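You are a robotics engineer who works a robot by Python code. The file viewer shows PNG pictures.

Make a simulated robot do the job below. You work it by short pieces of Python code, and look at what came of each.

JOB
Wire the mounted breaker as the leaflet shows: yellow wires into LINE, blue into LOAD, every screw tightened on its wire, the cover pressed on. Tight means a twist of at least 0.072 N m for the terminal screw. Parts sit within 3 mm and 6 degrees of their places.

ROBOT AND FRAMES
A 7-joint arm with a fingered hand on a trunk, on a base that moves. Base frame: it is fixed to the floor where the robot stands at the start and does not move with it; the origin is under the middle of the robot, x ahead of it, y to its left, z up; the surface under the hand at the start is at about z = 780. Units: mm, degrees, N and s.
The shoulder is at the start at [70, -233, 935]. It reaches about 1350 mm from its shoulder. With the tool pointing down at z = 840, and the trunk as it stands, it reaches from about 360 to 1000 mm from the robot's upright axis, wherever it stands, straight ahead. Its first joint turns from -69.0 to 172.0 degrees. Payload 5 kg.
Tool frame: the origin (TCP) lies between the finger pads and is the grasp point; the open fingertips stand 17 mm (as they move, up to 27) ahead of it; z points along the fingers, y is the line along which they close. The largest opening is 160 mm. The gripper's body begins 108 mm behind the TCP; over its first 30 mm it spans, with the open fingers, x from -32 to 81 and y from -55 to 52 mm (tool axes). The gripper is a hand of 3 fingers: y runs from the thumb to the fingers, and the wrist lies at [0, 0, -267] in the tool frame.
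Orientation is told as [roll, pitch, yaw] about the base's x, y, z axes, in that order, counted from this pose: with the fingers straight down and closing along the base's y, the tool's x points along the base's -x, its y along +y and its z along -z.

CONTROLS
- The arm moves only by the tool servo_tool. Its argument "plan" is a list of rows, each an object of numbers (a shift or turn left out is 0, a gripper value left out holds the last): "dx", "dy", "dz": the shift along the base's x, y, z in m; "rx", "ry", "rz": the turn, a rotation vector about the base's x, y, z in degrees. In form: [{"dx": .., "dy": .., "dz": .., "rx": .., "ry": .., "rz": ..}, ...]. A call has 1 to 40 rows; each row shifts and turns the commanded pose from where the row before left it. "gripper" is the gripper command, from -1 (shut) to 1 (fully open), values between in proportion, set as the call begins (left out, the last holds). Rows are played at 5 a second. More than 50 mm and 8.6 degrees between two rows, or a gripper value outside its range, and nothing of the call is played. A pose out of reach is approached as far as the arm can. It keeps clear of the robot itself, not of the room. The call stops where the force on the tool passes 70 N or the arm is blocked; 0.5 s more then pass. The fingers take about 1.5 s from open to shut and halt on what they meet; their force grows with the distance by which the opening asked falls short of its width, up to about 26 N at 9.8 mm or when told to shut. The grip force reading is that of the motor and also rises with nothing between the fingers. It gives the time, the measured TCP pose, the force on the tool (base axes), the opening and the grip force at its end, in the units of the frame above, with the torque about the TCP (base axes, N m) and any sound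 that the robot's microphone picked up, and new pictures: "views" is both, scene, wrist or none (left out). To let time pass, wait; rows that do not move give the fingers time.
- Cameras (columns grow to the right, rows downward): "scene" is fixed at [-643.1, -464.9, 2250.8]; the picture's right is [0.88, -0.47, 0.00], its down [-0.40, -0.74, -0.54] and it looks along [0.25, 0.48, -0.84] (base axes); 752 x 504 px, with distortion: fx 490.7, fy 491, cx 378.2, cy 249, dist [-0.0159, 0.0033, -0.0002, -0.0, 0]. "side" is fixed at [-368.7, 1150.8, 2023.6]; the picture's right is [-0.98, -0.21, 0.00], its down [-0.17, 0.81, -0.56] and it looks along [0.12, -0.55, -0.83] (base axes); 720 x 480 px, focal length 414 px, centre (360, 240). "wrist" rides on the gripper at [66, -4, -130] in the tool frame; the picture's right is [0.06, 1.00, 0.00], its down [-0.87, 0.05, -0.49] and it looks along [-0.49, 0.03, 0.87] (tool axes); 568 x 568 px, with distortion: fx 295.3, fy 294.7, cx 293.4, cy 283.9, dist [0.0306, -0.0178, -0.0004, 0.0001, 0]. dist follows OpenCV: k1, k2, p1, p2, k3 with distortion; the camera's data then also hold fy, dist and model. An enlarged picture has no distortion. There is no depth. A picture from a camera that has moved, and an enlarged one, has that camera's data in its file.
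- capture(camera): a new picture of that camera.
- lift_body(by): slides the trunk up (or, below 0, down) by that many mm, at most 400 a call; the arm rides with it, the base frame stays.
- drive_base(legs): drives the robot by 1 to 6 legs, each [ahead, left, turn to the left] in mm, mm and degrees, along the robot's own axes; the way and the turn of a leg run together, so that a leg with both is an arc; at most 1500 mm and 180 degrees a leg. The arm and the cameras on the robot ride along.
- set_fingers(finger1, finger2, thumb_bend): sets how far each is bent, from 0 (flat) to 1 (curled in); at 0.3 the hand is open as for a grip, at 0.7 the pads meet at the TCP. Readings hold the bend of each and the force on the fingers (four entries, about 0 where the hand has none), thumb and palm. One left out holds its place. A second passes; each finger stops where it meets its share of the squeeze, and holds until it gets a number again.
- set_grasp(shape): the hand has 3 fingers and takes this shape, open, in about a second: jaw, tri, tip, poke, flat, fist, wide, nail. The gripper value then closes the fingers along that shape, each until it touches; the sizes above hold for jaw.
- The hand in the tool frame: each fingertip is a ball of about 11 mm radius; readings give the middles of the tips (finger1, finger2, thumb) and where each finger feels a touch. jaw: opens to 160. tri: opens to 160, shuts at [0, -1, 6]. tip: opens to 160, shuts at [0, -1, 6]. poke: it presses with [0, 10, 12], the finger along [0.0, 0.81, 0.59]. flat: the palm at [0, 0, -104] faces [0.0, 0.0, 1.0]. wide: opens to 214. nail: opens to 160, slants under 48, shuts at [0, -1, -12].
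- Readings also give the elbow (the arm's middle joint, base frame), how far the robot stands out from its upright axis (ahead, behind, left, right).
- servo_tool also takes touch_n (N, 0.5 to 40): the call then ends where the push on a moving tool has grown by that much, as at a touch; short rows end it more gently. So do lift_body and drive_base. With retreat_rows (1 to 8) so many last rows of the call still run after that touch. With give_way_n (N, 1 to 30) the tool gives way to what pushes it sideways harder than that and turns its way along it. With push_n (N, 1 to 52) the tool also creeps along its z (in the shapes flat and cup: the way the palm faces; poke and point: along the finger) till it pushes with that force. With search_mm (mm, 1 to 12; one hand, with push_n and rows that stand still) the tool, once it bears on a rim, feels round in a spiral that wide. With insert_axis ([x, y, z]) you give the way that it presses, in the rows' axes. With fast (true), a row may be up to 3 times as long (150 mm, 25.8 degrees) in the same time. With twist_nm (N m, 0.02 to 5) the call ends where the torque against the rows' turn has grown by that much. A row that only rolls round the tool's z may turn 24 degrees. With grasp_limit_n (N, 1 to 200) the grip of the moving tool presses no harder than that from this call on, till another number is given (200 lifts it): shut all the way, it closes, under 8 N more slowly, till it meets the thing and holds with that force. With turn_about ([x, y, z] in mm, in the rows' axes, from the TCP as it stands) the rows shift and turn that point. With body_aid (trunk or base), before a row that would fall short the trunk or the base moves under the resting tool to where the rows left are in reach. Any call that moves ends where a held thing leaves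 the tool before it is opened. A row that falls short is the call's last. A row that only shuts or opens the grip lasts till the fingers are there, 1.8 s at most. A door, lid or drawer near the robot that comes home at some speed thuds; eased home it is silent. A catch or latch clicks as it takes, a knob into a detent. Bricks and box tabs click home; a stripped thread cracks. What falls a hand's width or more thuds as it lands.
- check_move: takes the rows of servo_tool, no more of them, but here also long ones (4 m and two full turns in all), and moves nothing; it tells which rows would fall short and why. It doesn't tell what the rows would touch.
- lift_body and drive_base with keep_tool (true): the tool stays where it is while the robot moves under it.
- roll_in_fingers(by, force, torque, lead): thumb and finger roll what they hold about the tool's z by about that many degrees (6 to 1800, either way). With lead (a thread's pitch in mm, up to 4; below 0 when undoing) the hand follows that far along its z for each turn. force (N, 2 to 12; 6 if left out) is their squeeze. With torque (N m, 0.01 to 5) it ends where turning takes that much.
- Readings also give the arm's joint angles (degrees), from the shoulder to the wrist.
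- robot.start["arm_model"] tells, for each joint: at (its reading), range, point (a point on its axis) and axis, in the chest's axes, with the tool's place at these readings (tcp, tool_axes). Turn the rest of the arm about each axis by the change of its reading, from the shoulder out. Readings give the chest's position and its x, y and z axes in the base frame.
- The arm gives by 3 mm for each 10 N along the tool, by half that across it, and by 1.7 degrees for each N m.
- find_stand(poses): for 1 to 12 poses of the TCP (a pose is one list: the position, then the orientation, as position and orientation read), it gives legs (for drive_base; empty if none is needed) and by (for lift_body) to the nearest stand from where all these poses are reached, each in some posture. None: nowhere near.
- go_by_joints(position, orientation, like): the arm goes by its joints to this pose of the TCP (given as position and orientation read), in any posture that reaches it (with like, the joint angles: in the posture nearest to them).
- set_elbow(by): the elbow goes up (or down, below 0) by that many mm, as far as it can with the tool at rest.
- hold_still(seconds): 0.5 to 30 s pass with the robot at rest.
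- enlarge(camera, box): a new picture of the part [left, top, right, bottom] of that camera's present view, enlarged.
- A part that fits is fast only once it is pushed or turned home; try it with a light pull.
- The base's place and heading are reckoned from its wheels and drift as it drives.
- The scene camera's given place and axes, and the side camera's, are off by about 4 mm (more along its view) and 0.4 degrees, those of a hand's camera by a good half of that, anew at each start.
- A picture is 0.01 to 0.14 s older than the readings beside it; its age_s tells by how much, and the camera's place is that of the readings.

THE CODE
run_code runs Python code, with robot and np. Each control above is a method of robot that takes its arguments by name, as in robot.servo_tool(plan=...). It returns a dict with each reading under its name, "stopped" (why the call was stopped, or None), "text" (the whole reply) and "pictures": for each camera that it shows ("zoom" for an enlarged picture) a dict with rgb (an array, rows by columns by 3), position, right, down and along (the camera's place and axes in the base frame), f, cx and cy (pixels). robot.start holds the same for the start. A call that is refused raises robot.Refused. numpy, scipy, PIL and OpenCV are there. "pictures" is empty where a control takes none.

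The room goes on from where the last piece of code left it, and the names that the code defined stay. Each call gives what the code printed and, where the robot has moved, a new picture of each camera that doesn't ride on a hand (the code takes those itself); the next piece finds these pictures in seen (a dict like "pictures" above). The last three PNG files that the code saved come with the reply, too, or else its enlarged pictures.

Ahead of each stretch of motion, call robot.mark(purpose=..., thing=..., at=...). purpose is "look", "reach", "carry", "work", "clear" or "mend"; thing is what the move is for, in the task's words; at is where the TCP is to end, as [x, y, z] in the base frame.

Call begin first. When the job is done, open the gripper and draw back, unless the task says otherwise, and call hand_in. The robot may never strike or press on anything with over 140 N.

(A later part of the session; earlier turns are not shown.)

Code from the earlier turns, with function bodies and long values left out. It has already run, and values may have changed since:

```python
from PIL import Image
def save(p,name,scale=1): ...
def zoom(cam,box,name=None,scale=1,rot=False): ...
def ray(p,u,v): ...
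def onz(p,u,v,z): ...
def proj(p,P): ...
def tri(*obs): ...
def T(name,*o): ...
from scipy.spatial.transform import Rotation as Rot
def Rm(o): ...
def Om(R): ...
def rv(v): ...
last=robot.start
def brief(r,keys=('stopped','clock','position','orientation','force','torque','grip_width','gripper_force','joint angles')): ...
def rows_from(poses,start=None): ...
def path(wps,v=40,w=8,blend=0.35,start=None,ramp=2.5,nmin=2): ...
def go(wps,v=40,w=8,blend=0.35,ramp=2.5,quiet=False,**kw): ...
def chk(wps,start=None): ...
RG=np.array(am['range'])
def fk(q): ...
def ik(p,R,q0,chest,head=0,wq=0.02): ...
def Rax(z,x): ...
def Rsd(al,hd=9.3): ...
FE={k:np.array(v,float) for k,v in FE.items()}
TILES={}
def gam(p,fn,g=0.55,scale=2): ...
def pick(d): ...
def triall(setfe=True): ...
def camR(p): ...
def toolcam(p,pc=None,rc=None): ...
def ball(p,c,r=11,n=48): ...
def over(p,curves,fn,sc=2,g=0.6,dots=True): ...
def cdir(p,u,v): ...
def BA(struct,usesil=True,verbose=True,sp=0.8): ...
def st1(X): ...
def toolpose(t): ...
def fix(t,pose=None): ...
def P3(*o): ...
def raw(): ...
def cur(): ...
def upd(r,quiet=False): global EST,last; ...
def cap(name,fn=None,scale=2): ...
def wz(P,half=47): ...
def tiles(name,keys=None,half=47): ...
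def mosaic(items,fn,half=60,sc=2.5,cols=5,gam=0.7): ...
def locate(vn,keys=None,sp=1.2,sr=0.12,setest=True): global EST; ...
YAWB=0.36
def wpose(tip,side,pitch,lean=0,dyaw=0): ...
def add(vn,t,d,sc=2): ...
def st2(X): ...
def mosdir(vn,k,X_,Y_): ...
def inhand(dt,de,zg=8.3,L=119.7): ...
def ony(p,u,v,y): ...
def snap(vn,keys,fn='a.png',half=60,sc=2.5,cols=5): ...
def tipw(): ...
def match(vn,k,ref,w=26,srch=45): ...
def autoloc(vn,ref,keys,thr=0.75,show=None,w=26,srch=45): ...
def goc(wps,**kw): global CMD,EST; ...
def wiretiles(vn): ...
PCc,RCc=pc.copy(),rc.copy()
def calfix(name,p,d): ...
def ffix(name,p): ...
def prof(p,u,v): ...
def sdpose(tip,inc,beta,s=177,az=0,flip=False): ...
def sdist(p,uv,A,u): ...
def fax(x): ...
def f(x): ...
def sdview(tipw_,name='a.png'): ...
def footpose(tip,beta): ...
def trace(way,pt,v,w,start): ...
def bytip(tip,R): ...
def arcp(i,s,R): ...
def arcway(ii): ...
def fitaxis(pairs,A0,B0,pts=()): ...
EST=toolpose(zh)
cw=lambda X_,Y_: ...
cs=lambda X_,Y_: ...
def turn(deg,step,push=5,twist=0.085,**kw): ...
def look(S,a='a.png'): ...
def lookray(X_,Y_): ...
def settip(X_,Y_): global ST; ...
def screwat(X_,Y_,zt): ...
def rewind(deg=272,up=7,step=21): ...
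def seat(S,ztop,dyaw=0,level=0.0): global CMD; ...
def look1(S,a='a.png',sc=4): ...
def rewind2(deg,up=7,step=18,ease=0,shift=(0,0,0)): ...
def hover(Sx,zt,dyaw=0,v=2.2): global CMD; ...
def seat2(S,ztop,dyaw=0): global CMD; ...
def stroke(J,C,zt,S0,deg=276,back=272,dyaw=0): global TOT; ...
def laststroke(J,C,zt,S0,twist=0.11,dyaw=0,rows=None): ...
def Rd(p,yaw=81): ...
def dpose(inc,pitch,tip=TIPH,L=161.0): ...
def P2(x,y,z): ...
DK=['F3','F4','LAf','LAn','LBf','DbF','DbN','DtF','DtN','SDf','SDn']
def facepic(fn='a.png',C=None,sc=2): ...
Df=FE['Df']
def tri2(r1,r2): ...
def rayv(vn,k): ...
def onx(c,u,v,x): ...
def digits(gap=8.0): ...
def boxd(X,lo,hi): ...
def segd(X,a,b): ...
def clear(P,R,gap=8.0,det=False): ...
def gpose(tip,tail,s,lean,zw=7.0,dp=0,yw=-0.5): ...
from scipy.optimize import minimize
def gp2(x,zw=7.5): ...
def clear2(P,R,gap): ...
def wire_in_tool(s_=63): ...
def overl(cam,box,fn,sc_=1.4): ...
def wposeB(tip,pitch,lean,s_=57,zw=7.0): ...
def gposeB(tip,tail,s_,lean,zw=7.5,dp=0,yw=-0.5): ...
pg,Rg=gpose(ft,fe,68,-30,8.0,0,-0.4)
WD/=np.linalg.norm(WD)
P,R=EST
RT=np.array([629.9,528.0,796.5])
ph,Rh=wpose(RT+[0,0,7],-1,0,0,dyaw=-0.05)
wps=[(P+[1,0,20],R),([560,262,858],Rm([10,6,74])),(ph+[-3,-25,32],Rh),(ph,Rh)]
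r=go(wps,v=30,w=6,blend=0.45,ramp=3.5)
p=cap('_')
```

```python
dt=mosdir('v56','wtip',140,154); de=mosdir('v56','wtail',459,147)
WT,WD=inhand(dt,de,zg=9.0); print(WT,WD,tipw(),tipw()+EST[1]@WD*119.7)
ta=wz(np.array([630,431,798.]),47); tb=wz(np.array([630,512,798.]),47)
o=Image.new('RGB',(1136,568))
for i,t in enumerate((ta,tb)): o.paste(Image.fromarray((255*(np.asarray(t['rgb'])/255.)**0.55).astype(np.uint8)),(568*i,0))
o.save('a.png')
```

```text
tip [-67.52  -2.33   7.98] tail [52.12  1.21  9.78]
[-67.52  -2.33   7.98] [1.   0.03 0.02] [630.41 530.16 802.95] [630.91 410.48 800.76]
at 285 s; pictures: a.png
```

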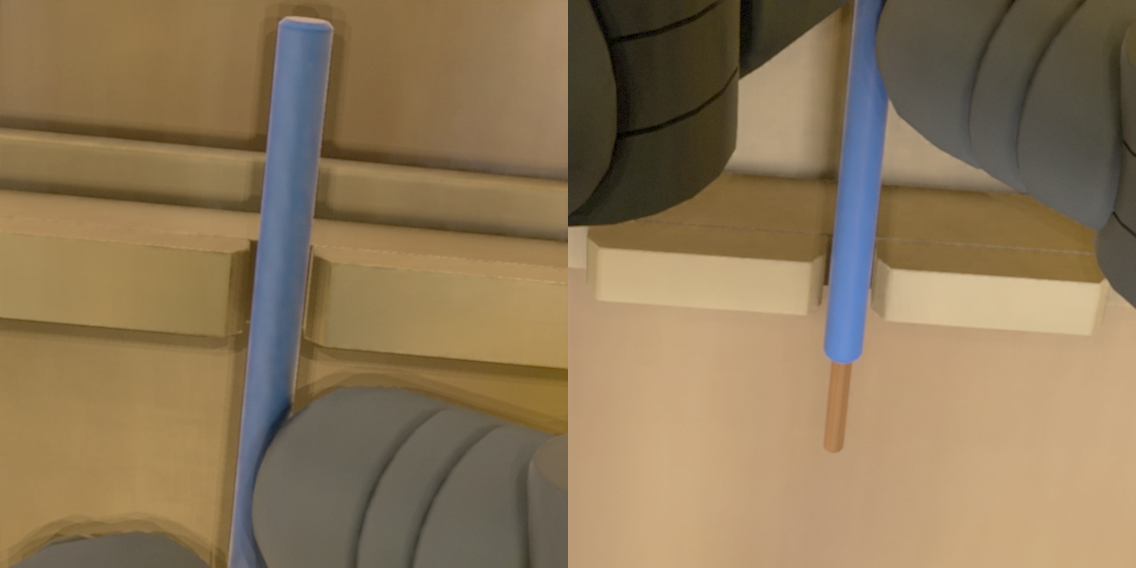

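```python
P,R=EST; CMD=EST
r=goc([(P+[0,0.3,-6.3],R)],v=1.8,w=1,ramp=1.2,touch_n=2.5)
print(tipw(),r['finger forces'],r.get('touch'))
ta=wz(np.array([630,431,798.]),47); tb=wz(np.array([630,512,798.]),47)
o=Image.new('RGB',(1136,568))
for i,t in enumerate((ta,tb)): o.paste(Image.fromarray((255*(np.asarray(t['rgb'])/255.)**0.55).astype(np.uint8)),(568*i,0))
o.save('a.png')
```

```text
stopped=None | clock=286.5 | position=[630.3, 460.7, 805.2] | orientation=[-0.1, -0.2, 92.1] | force=[0.1, 0.3, 0.7] | torque=[-0.01, 0.0, 0.0] | grip_width=0.0 | gripper_force=4.9 | joint angles=[132.4, 9.2, -119.7, 101.2, -60.1, 36.5, 9.2]
   est [630.38 462.04 805.56] [-0.1  -0.2  91.96] cam-tcp [0.16 2.68 0.72]
[630.41 529.62 797.81] [2.5, 2.2, 0.0, 0.1, 5.0, 0.1] [[14.4, 2.0, 9.4], [-15.3, 2.5, 8.9], [0.0, -2.4, 9.6]]
at 287 s; pictures: scene, side, a.png
```

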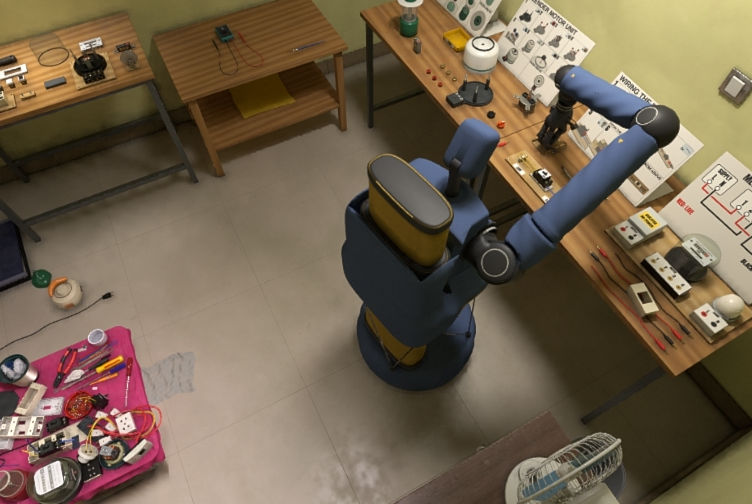

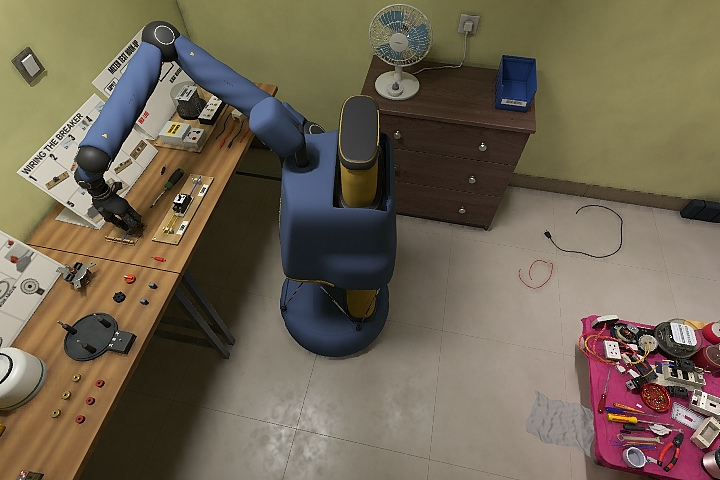

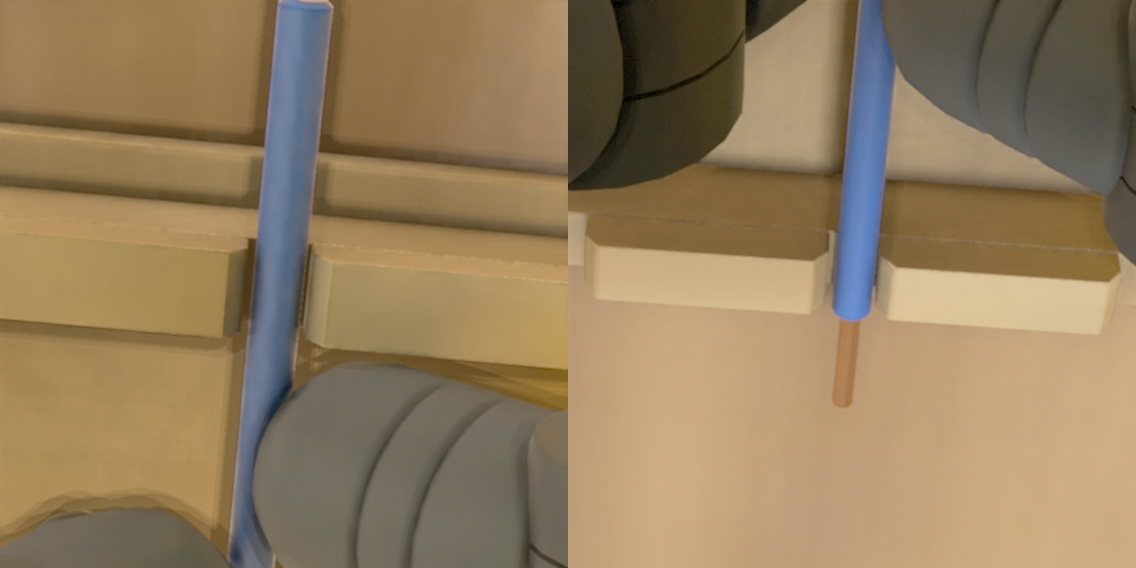

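```python
RT=np.array([629.95,529.3,796.5]); RE=np.array([630.6,409.6,796.5])
pg,Rg=wposeB(RT,0,0,51,6.8); print(pg,Om(Rg))
P,R=EST
robot.mark(purpose='mend',thing='second blue wire',at=[630,478,803])
rows=[{}]+path([(P+[0,0,20],R),(P+[0,0,30],Rm([0,0,110]))],9,8,0.45,ramp=1.5)
wps=[(P+[0,0,22],R),(P+[0,8,34],Rm([0,0,150])),(pg+[0,-3,36],Rm([0,0,210])),(pg+[0,0,28],Rm([0,0,262])),(pg+[0,0,14],Rg)]
rows=[{}]+path(wps,9,8.3,0.45,ramp=1.5); print(len(rows))
r=robot.servo_tool(plan=rows,gripper=-0.9); upd(r); CMD=(pg+[0,0,14],Rg)
FE['rt']=RT;FE['re']=RE
snap('v57',['rt','re','F1','F2'],'c.png',half=70,sc=2)
p=cap('_'); Image.fromarray((255*(np.asarray(p['rgb'])/255.)**0.7).astype(np.uint8)).resize((852,852),Image.LANCZOS).save('a.png')
```

```text
[630.77 478.3  803.3 ] [  0.     0.   -89.64]
27
stopped=None | clock=292.9 | position=[632.3, 477.3, 816.7] | orientation=[-0.2, -0.3, -89.7] | force=[0.7, -0.5, 0.2] | torque=[0.0, -0.01, 0.04] | grip_width=7.4 | gripper_force=0.0 | joint angles=[142.6, 1.0, -134.3, 100.9, -39.1, 44.5, -160.8]
   est [631.66 477.56 817.18] [ -0.1   -0.22 -89.71] cam-tcp [-1.28  0.51  0.95]
at 293 s; pictures: scene, side, c.png, a.png
```

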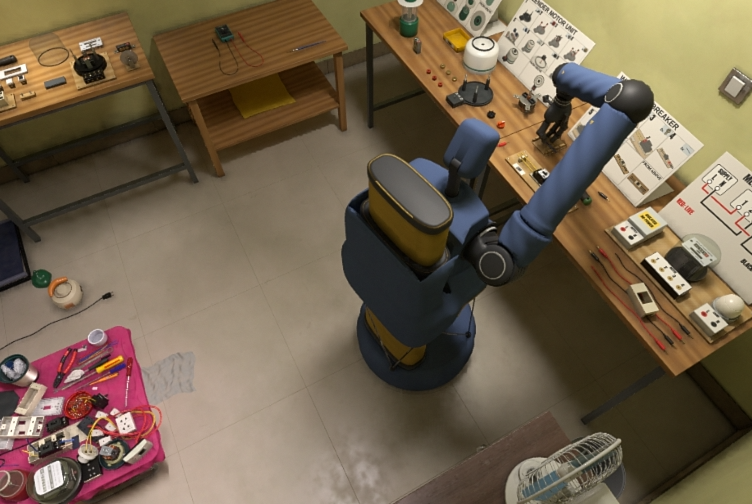

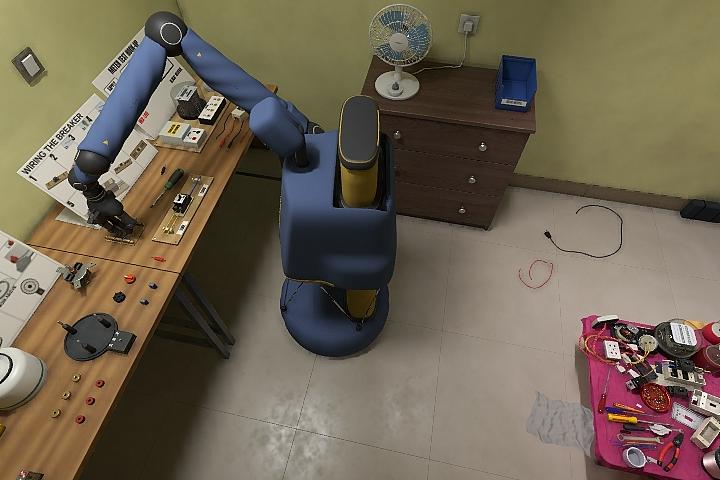

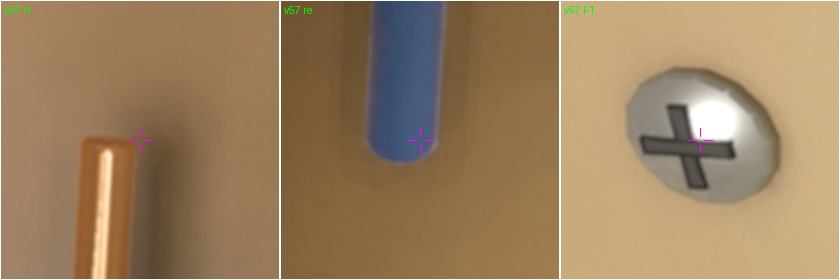

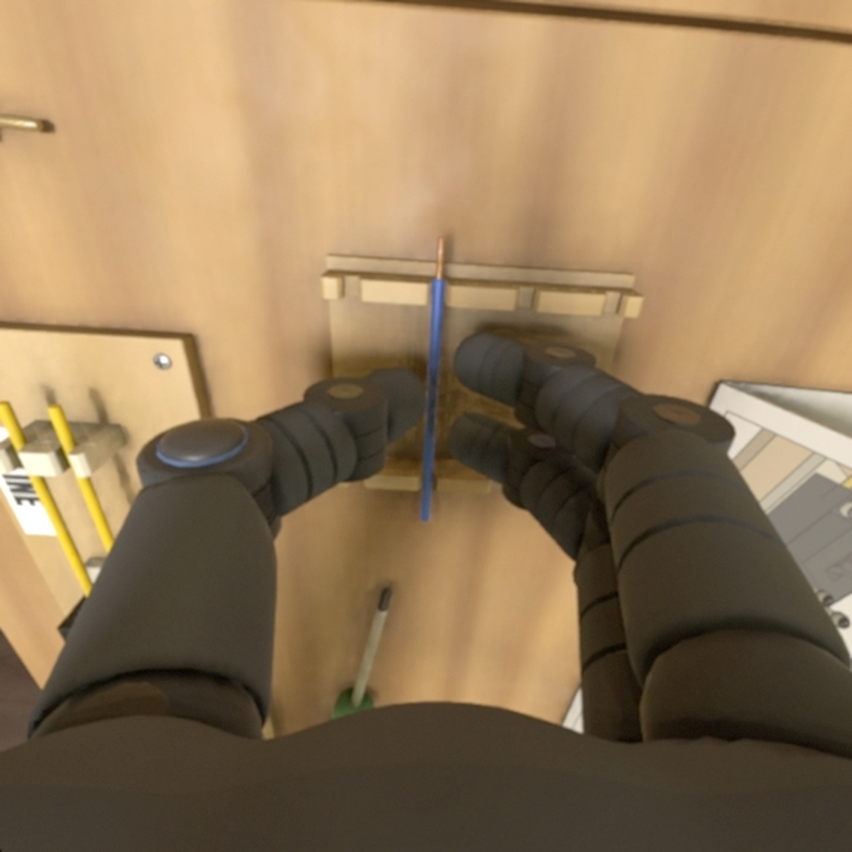

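```python
pick({('v57','F1'):(688,147),('v57','rt'):(108,143),('v57','re'):(402,140)})
locate('v57')
pw=fix(p,EST); print('rail inner edge',onz(pw,470/1.5,308/1.5,800),onz(pw,400/1.5,303/1.5,800))
CMD=EST
r=goc([(pg,Rg)],v=3.5,w=2,ramp=1.5,touch_n=3)
autoloc('v58',['v57'],['rt','re','F1'],show='c.png')
d_=EST[0]-pg; print('off',d_,EST[1].T@(RT-EST[0]),EST[1].T@(RE-EST[0]),r['finger forces'],r.get('touch'))
```

```text
v57 located [632.75 477.92 817.63] [ -0.12  -0.2  -89.8 ] corr [ 1.09  0.36  0.46  0.03  0.02 -0.09] rms 0.1
rail inner edge [641.21 508.25 800.  ] [617.28 508.35 800.  ]
stopped=stopped in row 6: the force on the tool changed by as much as was asked; the commanded pose now lies on the row's line, as far along as the tool got | clock=294.7 | position=[629.3, 479.4, 803.9] | orientation=[0.1, 0.2, -89.8] | force=[-0.1, -0.5, -0.1] | torque=[0.0, 0.03, -0.05] | grip_width=7.6 | gripper_force=0.0 | joint angles=[141.6, 1.2, -134.1, 101.7, -38.7, 42.7, -159.9]
   est [628.77 479.93 804.19] [  0.12   0.29 -89.84] cam-tcp [-1.06  1.06  0.58]
{'rt': 1.0, 're': 0.98, 'F1': 1.0}
v58 located [630.74 479.54 804.05] [  0.08   0.34 -89.91] corr [ 1.97 -0.4  -0.14  0.05  0.04 -0.07] rms 0.13
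off [-0.03  1.23  0.75] [49.72 -0.73  7.84] [-69.98  -0.26   7.14] [0.0, 0.1, 0.0, 0.0, 0.5, 0.0] [None, None, [-4.6, -17.5, 19.4]]
at 295 s; pictures: scene, side, c.png
```

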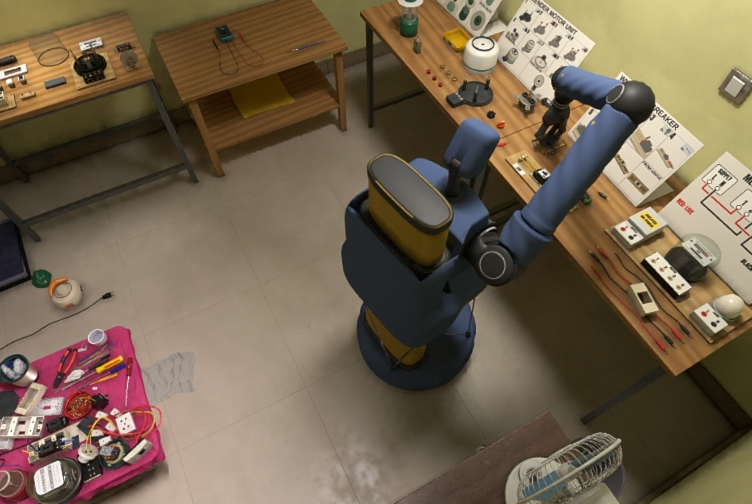

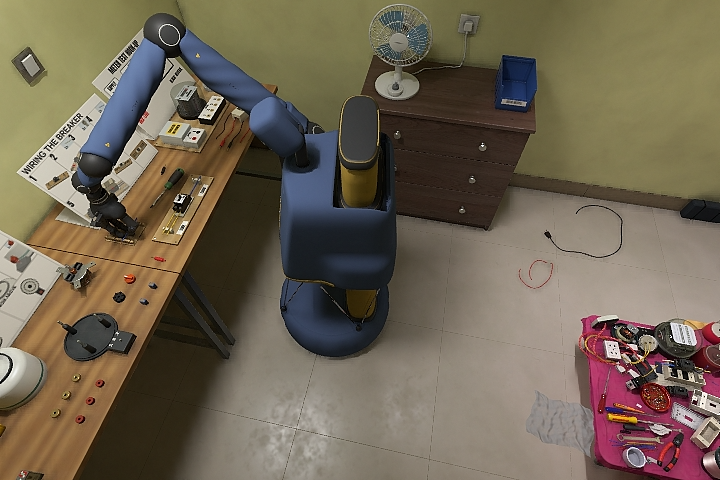

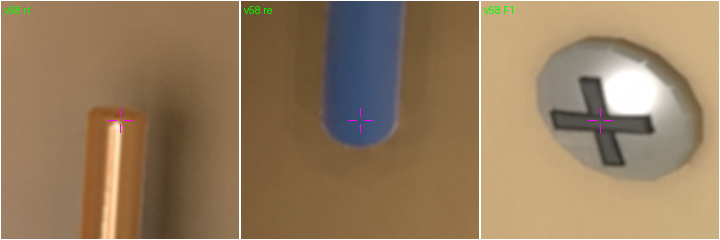

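```python
r=robot.servo_tool(plan=[{}],gripper=-1,grasp_limit_n=8); upd(r); print(r['finger forces'],r.get('touch'),r['fingertips'])
autoloc('v59',['v58'],['rt','re','F1'])
P,R=EST; WT=R.T@(RT-P); WD=R.T@(RE-RT); WD/=np.linalg.norm(WD); print(WT,WD)
def wB(tip,pitch,lean,dyaw=0):
    x=rv([0,0,YAWB+dyaw])@np.array([0,np.cos(np.radians(pitch)),-np.sin(np.radians(pitch))])
    R=Rax(np.cross(x,np.cross([0,0,-1],x)),x); R=rv(x*lean)@R
    a=np.cross(-WD,[1,0,0]); R=R@rv(np.degrees(a))
    return np.array(tip,float)-R@WT,R
LB=33
ph,Rh=wB(Df+[0,-7,5],15,LB); print(ph,Om(Rh),(Rh@WD).round(3),{k:round(v,1) for k,v in clear2(ph,Rh,2).items() if v<12 and k!='wire'})
wps=[(P+[0,0,45],R),([595,300,885],Rm([-14,-6,-89.6])),(ph+[18,-3,36],Rh),(ph,Rh)]
c=chk(wps+[wB(Df+[0,2,0],8,LB),wB(Df+[0,13,-0.5],4.2,LB)])
for d_,pt in((-1.5,11),(3,7),(6,5),(9.5,4.2),(13,4.2)): print(d_,{k:round(v,1) for k,v in clear2(*wB(Df+[0,d_,-0.4],pt,LB),2).items() if v<8 and k!='wire'})
Image.new('RGB',(8,8)).save('c.png')
```

```text
stopped=None | clock=295.8 | position=[629.3, 479.4, 803.7] | orientation=[0.1, 0.2, -89.8] | force=[0.2, -0.5, 0.0] | torque=[-0.01, 0.03, -0.03] | grip_width=0.5 | gripper_force=8.3 | joint angles=[141.6, 1.2, -134.1, 101.7, -38.7, 42.7, -159.9]
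   est [628.8  479.93 803.99] [  0.14   0.29 -89.84] cam-tcp [-1.    1.07  0.58]
[4.0, 3.9, 0.0, 0.1, 7.7, 0.0] [[15.1, 2.4, 6.7], [-15.3, 1.7, 7.1], [-0.6, -2.3, 6.2]] [[15.0, 10.8, 5.4], [-14.8, 10.9, 5.6], [0.2, -10.7, 3.5]]
{'rt': 1.0, 're': 0.99, 'F1': 1.0}
v59 located [630.49 479.44 803.64] [  0.13   0.31 -89.93] corr [ 1.7  -0.49 -0.35  0.02  0.01 -0.09] rms 0.08
[49.82 -0.5   7.41] [-1.    0.   -0.01]
[499.08 230.02 832.44] [-32.9  -14.87 -90.02] [ 0.01 -0.97  0.26] {'clip': 2.0}
would fall short: row 3, 4 (row 3: joint 3, 7 at its end (1 is at the shoulder); short by 96.0 mm and 19.0 degrees; another posture of the arm reaches the last pose; with body_aid the robot looks for a place from which the rows are in reach)
fingertips at the last pose, as now bent (base frame): [[504.0, 261.0, 806.0], [504.0, 231.0, 808.0], [487.0, 247.0, 820.0]]
-1.5 {'nb': 5.2, 'board': 5.6, 'clip': 3.3}
3 {'nb': 2.3, 'board': 3.5, 'clip': 7.3}
6 {'nb': 0.8, 'board': 2.5}
9.5 {'nb': 0.2, 'board': 2.1, 'plate': 5.0}
13 {'nb': 0.2, 'board': 2.1, 'plate': 2.0}
at 296 s; pictures: scene, side, c.png
```

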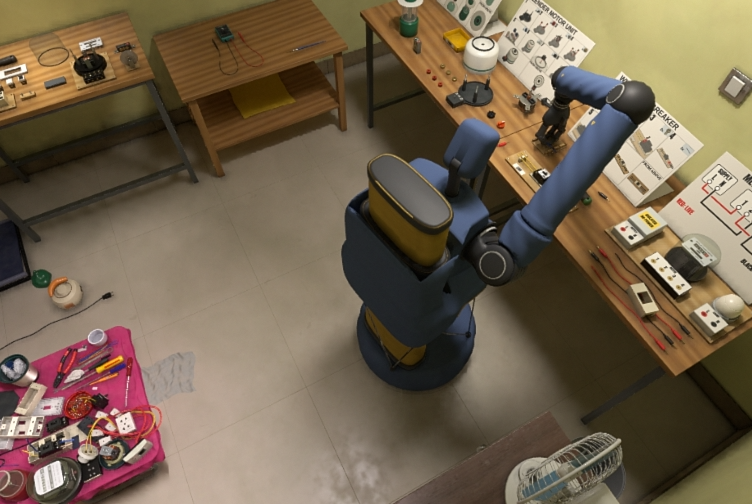

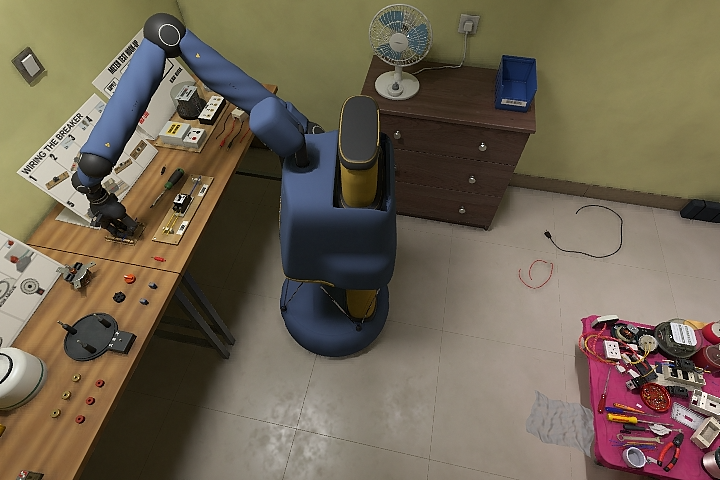

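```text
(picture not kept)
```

```python
q0=np.array(last['joint angles']); ch=np.array(last['chest position']); print(q0,ch)
for ln in(25,28,31,34):
    for pt in(4,9,15):
        P_,R_=wB(Df+[0,-4,2],pt,ln); q,e,el=ik(P_,R_,q0,ch,10.4)
        print(ln,pt,q.round(0),round(e,1))
for dz in(-80,80,160):
    P_,R_=wB(Df+[0,-4,2],12,31); q,e,el=ik(P_,R_,q0,ch+[0,0,dz],10.4); print('trunk',dz,q.round(0),round(e,1))
for dh in(-8,8,16):
    P_,R_=wB(Df+[0,-4,2],12,31); q,e,el=ik(P_,R_,q0,ch,10.4+dh); print('heading',dh,q.round(0),round(e,1))
for dx in([-60,0,0],[0,60,0],[0,-60,0]):
    P_,R_=wB(Df+[0,-4,2],12,31); q,e,el=ik(P_,R_,q0,ch+dx,10.4); print('shift',dx,q.round(0),round(e,1))
Image.new('RGB',(8,8)).save('c.png')
```

```text
[ 141.6    1.2 -134.1  101.7  -38.7   42.7 -159.9] [-48.8 254.8 932.8]
25 4 [ 146.   23. -139.  119.  -48.   60. -172.] 0.0
25 9 [ 147.   18. -141.  118.  -49.   62. -172.] 0.0
25 15 [ 149.   12. -144.  117.  -48.   65. -172.] 0.0
28 4 [ 146.   21. -142.  118.  -45.   63. -172.] 0.0
28 9 [ 147.   16. -143.  117.  -46.   65. -172.] 0.0
28 15 [ 148.   10. -146.  115.  -46.   68. -172.] 0.0
31 4 [ 146.   20. -144.  117.  -42.   66. -172.] 0.0
31 9 [ 147.   15. -145.  116.  -43.   68. -172.] 0.0
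31 15 [ 148.   10. -147.  114.  -45.   71. -172.] 1.8
34 4 [ 145.   19. -146.  115.  -40.   69. -172.] 0.0
34 9 [ 146.   14. -147.  114.  -41.   71. -172.] 0.5
34 15 [ 146.   10. -147.  113.  -45.   73. -172.] 5.5
trunk -80 [ 154.   12. -147.  113.  -43.   77. -172.] 13.5
trunk 80 [ 137.   16. -141.  116.  -50.   60. -172.] 0.0
trunk 160 [ 128.   19. -138.  116.  -53.   52. -172.] 0.0
heading -8 [ 147.    4. -144.  111.  -38.   72. -172.] 0.0
heading 8 [ 148.   23. -147.  119.  -52.   66. -172.] 3.5
heading 16 [ 150.   35. -147.  123.  -62.   63. -172.] 6.3
shift [-60, 0, 0] [ 145.   13. -147.  110.  -45.   69. -172.] 28.0
shift [0, 60, 0] [ 149.   19. -147.  120.  -47.   65. -172.] 25.4
shift [0, -60, 0] [ 143.   11. -139.  111.  -47.   70. -169.] 0.0
at 296 s; pictures: c.png
```

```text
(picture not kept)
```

```python
def margin(P_,R_,chest,q0,head=10.4):
    Cz=rv([0,0,head]); pl=Cz.T@(np.array(P_,float)-chest); Rl=Cz.T@R_
    def eq(x):
        a,B,_,_=fk(x[:7]); return np.r_[a-pl,np.degrees(Rot.from_matrix(B@Rl.T).as_rotvec())*5]
    s=minimize(lambda x:-x[7],np.r_[q0,0],constraints=[dict(type='eq',fun=eq),dict(type='ineq',fun=lambda x:np.r_[x[:7]-RG[:,0]-x[7],RG[:,1]-x[:7]-x[7]])],method='SLSQP',options=dict(maxiter=200))
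    return round(float(s.x[7]),1),s.x[:7].round(0),round(float(np.abs(eq(s.x)).max()),1)
qs=np.array([140,15,-140,116,-48,62,-170.])
for dz in(0,60,120,180):
    print(dz,'wire',[margin(*wB(Df+[0,d_,0],pt,ln),ch+[0,0,dz],qs)[0] for d_,pt,ln in((-5,15,31),(-2,10,33),(13,4,33))],
      'screw',[margin(np.array([x_,291,988.]),Rm([0,0,yw]),ch+[0,0,dz],np.array([150,20,-115,116,-60,53,j7]))[0] for x_ in(476.7,494.7) for yw,j7 in((-82,-165),(0,100))],
      'driver',margin([584,184,801],Rm([0,3,81]),ch+[0,0,dz],np.array([139,35,-124,124,-69,30,7.]))[0])
Image.new('RGB',(8,8)).save('c.png')
```

```text
0 wire [-0.4, 0.2, 2.4] screw [2.6, 16.9, 1.8, 17.0] driver 18.6
60 wire [1.5, 1.5, 2.8] screw [6.0, 19.0, 5.0, 20.7] driver 19.2
120 wire [2.7, 2.2, 2.8] screw [8.8, 15.7, 7.2, 17.5] driver 18.7
180 wire [3.2, 2.3, 2.4] screw [9.9, 13.1, 8.2, 15.1] driver 18.9
at 296 s; pictures: c.png
```

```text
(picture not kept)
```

```python
robot.mark(purpose='carry',thing='second blue wire',at=[499,247,820])
r=robot.lift_body(by=90); upd(r); print(r['finger forces'],r.get('touch'))
LB=32
ph,Rh=wB(Df+[0,-6.5,5],14.5,LB); print({k:round(v,1) for k,v in clear2(ph,Rh,2).items() if v<12 and k!='wire'})
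wps=[([590,300,888],Rm([-14,-6,-89.6])),(ph+[18,-2,36],Rh),(ph,Rh)]
rows=path(wps,30,6,0.45,ramp=3); print(len(rows))
c=robot.check_move(plan=rows+rows_from([wB(Df+[0,-1.5,0],11,LB),wB(Df+[0,3,0],7,LB),wB(Df+[0,13,-0.5],4.4,LB)],(ph,Rh))); print(c['text'])
Image.new('RGB',(8,8)).save('c.png')
```

```text
stopped=None | clock=297.5 | position=[629.3, 478.6, 892.6] | orientation=[0.1, 0.2, -89.8] | force=[0.0, -1.6, 0.3] | torque=[-0.05, 0.01, 0.0] | grip_width=0.0 | gripper_force=8.0 | joint angles=[141.7, 1.3, -134.1, 101.8, -38.7, 42.7, -160.0]
   est [630.09 478.39 892.46] [  0.14   0.16 -89.95] cam-tcp [ 1.58 -0.42 -0.28]
[3.9, 3.7, 0.1, 0.1, 7.6, 0.0] [[15.1, 1.7, 6.6], [-15.0, 1.9, 6.7], [0.0, -1.5, 6.9]]
{'clip': 1.4}
14
would fall short: row 11 (row 11: joint 3, 7 at its end (1 is at the shoulder); short by 10.0 mm and 2.0 degrees; another posture of the arm reaches the last pose; with body_aid the robot looks for a place from which the rows are in reach)
fingertips at the last pose, as now bent (base frame): [[505.0, 262.0, 807.0], [505.0, 232.0, 809.0], [487.0, 248.0, 820.0]]
at 297 s; pictures: scene, side, c.png
```

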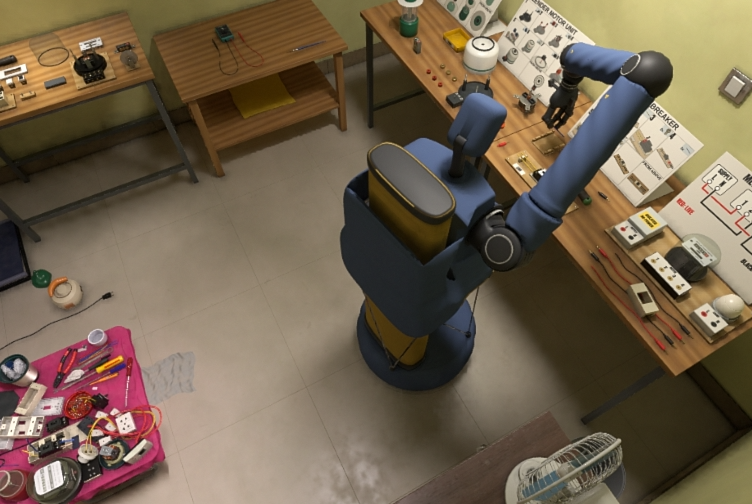

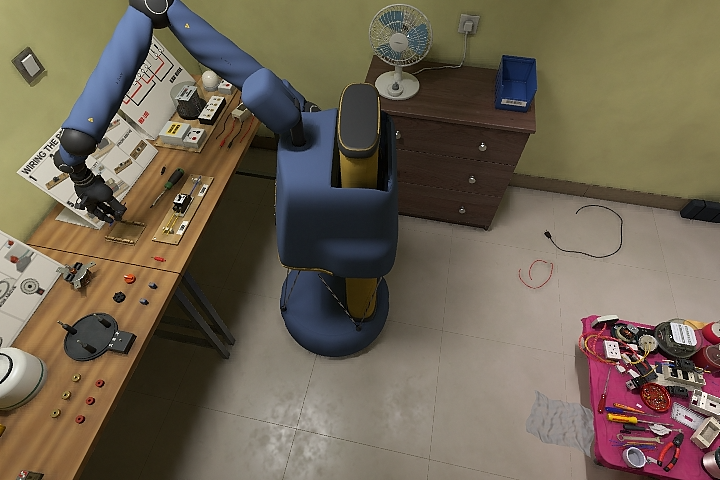

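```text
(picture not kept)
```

```python
ph,Rh=wB(Df+[0,-6,7.5],13.5,31); print({k:round(v,1) for k,v in clear2(ph,Rh,2).items() if v<12 and k!='wire'})
pv,Rv=wB(Df+[20,-7,40],10,22,dyaw=-4)
wps=[([590,295,888],Rm([-10,-5,-93])),(pv,Rv),(ph,Rh)]
rows=path(wps,28,5,0.45,ramp=3.5); print(len(rows))
c=robot.check_move(plan=rows+rows_from([wB(Df+[0,-1.5,0],11,LB),wB(Df+[0,3,0],7,LB),wB(Df+[0,13,-0.5],4.4,LB)],(ph,Rh))); print(c['text'])
if 'every row' in c['text']:
    r=robot.servo_tool(plan=rows); upd(r); CMD=(ph,Rh); print(r['finger forces'],r.get('touch'))
    p=cap('_'); Image.fromarray((255*(np.asarray(p['rgb'])/255.)**0.7).astype(np.uint8)).resize((852,852),Image.LANCZOS).save('a.png')
    snap('v60',DK+['F1','F2'],'b.png',half=60,sc=2); wiretiles('v60')
```

```text
{'clip': 2.8}
16
every row is in reach
fingertips at the last pose, as now bent (base frame): [[505.0, 262.0, 807.0], [505.0, 232.0, 809.0], [487.0, 248.0, 820.0]]
stopped=None | clock=300.9 | position=[498.3, 229.2, 834.2] | orientation=[-31.0, -13.3, -89.7] | force=[-0.3, 0.0, 0.1] | torque=[0.01, 0.0, 0.02] | grip_width=0.0 | gripper_force=8.7 | joint angles=[137.6, 15.6, -140.7, 116.1, -51.5, 60.2, -172.0]
   est [497.8  230.01 834.66] [-30.96 -13.38 -89.72] cam-tcp [-1.    1.61  0.91]
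[3.9, 3.9, 0.0, 0.1, 7.8, 0.1] [[14.9, 3.0, 7.3], [-14.6, 1.9, 7.5], [-0.9, -1.7, 7.4]]
at 301 s; pictures: scene, side, a.png, b.png, c.png
```

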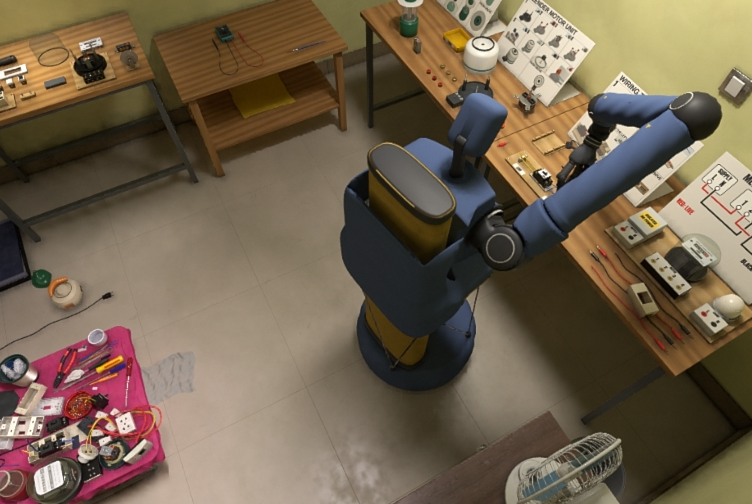

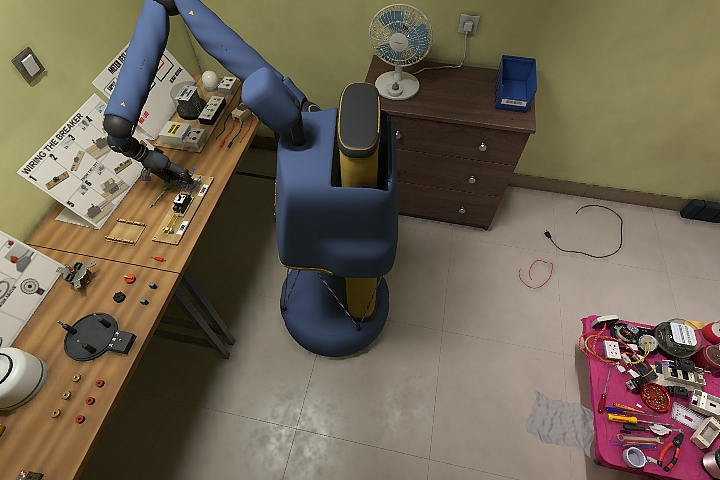

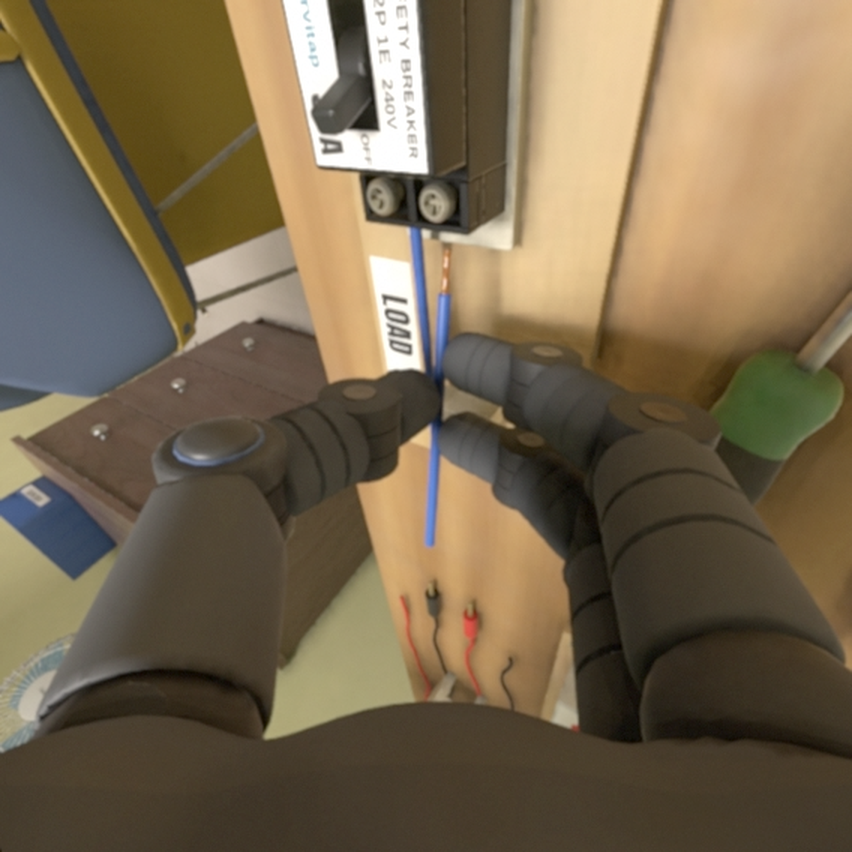

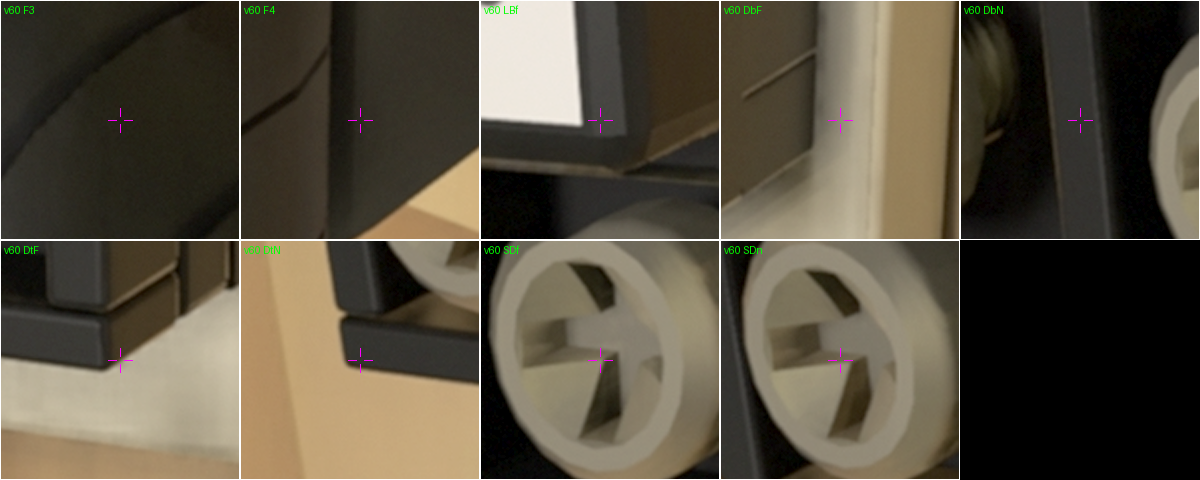

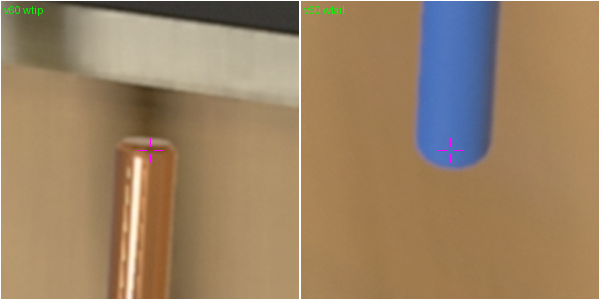

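```python
dt=mosdir('v60','wtip',146,143); de=mosdir('v60','wtail',453,143)
pick({('v60',k):v for k,v in dict(LBf=(582,126),DbF=(813,150),DtF=(106,368),DtN=(346,367),SDf=(589,357),SDn=(830,355)).items()})
locate('v60')
# tip: depth along its ray from the grip on the rack; tail: by the wire's length
a=PCc+dt*(7.6-PCc[2])/dt[2]; b=min((PCc+de*t_ for t_ in np.linspace(120,260,1401)),key=lambda b:abs(np.linalg.norm(b-a)-119.7)); print(a,b)
WT=a; WD=(b-a)/np.linalg.norm(b-a); print(tipw(),EST[1]@WD)
s2=overl('side',[176,172,206,198],'a.png'); s3=overl('scene',[538,178,574,204],'b.png')
```

```text
v60 located [498.57 230.28 834.71] [-30.93 -13.28 -89.69] corr [ 0.77  0.28  0.05  0.1  -0.02  0.04] rms 0.32
[50.03 -0.66  7.6 ] [-69.64   0.14   7.06]
[493.84 277.53 817.2 ] [ 0.01 -0.97  0.23]
at 301 s; pictures: a.png, b.png
```

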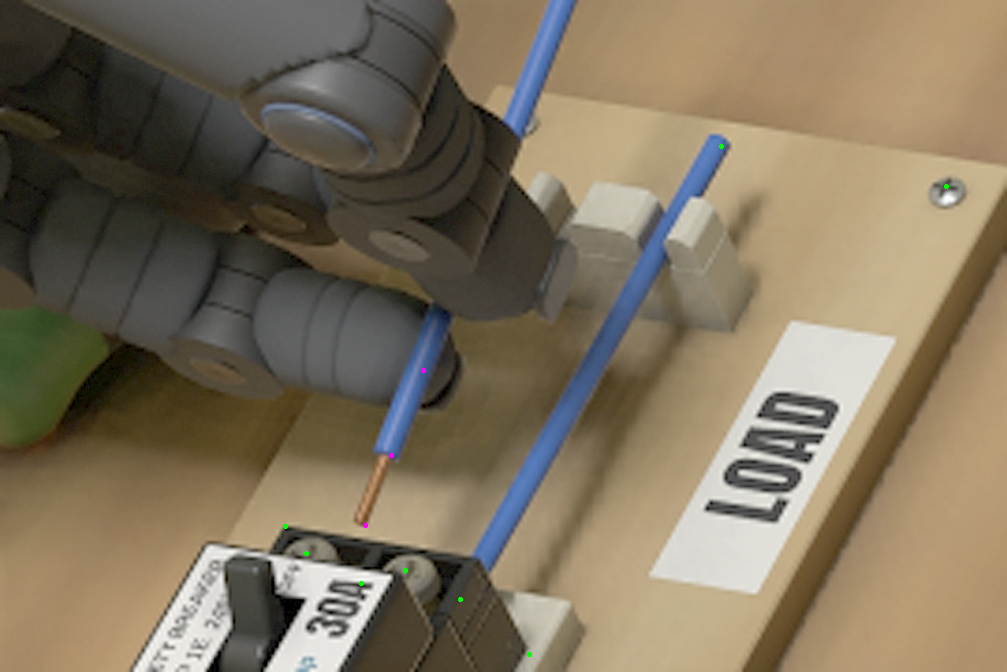

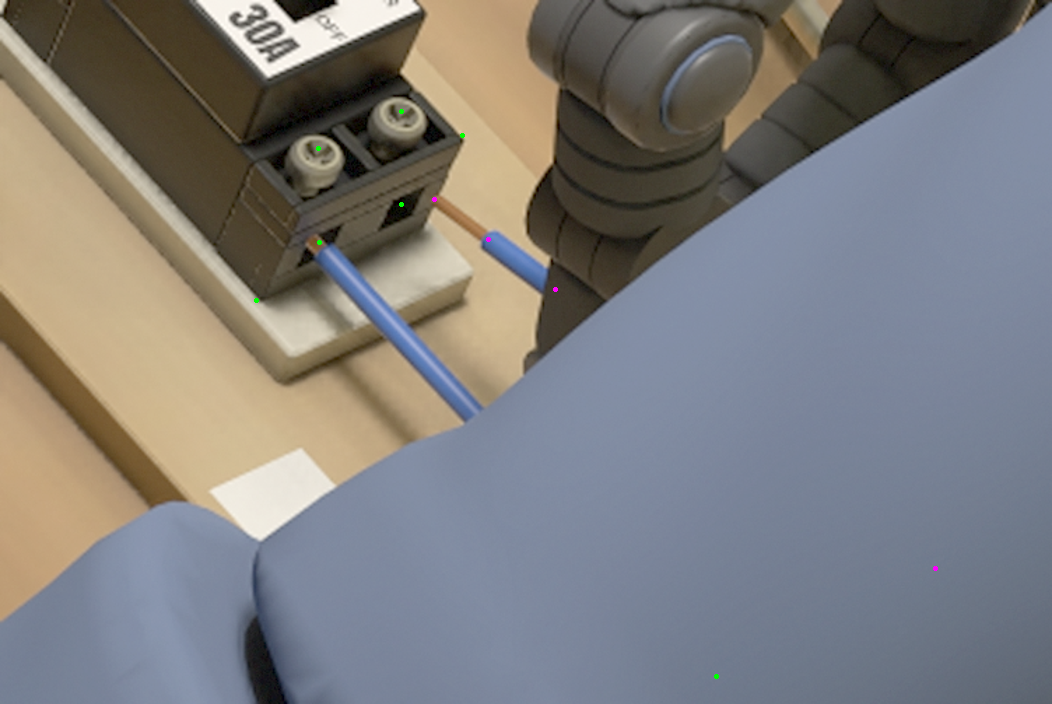

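```python
WT=WT+np.array([0.05,0,-0.7])
for d_,h_,pt in((-4.5,4,13),(-3.2,1.8,12.5),(-2,0,12)): print({k:round(v,1) for k,v in clear2(*wB(Df+[0,d_,h_],pt,LB),2).items() if v<8 and k!='wire'})
CMD=EST
r=goc([wB(Df+[0,-3.2,2.2],12.8,31.5),wB(Df+[0,-1.8,0.1],12,LB)],v=2.2,w=2,blend=0.4,ramp=1.5,touch_n=3)
print(r['finger forces'],r.get('touch'))
BK=['LBf','DbF','DtF','DtN','SDf','SDn']
autoloc('v61',['v60'],BK); print('tip',tipw())
s3=overl('scene',[538,178,574,204],'b.png',1.2); t=facepic()
```

```text
{'clip': 0.9}
{'nb': 7.8, 'clip': 2.2}
{'nb': 5.7, 'board': 6.3, 'clip': 2.8}
stopped=None | clock=302.8 | position=[498.6, 235.3, 826.1] | orientation=[-31.8, -12.1, -90.0] | force=[0.3, 0.3, -0.8] | torque=[-0.01, -0.03, 0.02] | grip_width=0.0 | gripper_force=7.8 | joint angles=[136.3, 16.4, -140.3, 115.8, -50.6, 59.7, -171.4]
   est [498.42 235.65 825.78] [-31.62 -12.11 -90.  ] cam-tcp [-0.35  0.71 -0.64]
[3.8, 3.9, 0.0, 0.0, 7.8, 0.1] [[15.5, 2.3, 6.4], [-15.0, 2.2, 7.1], [-0.1, -2.4, 7.5]]
{'LBf': 0.98, 'DbF': 1.0, 'DtF': 0.9, 'DtN': 0.99, 'SDf': 0.98, 'SDn': 0.99}
v61 located [499.62 234.73 825.44] [-31.62 -12.01 -89.98] corr [ 1.2  -0.93 -0.34  0.09 -0.    0.03] rms 0.32
tip [495.42 282.56 809.6 ]
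at 303 s; pictures: scene, side, b.png, a.png
```

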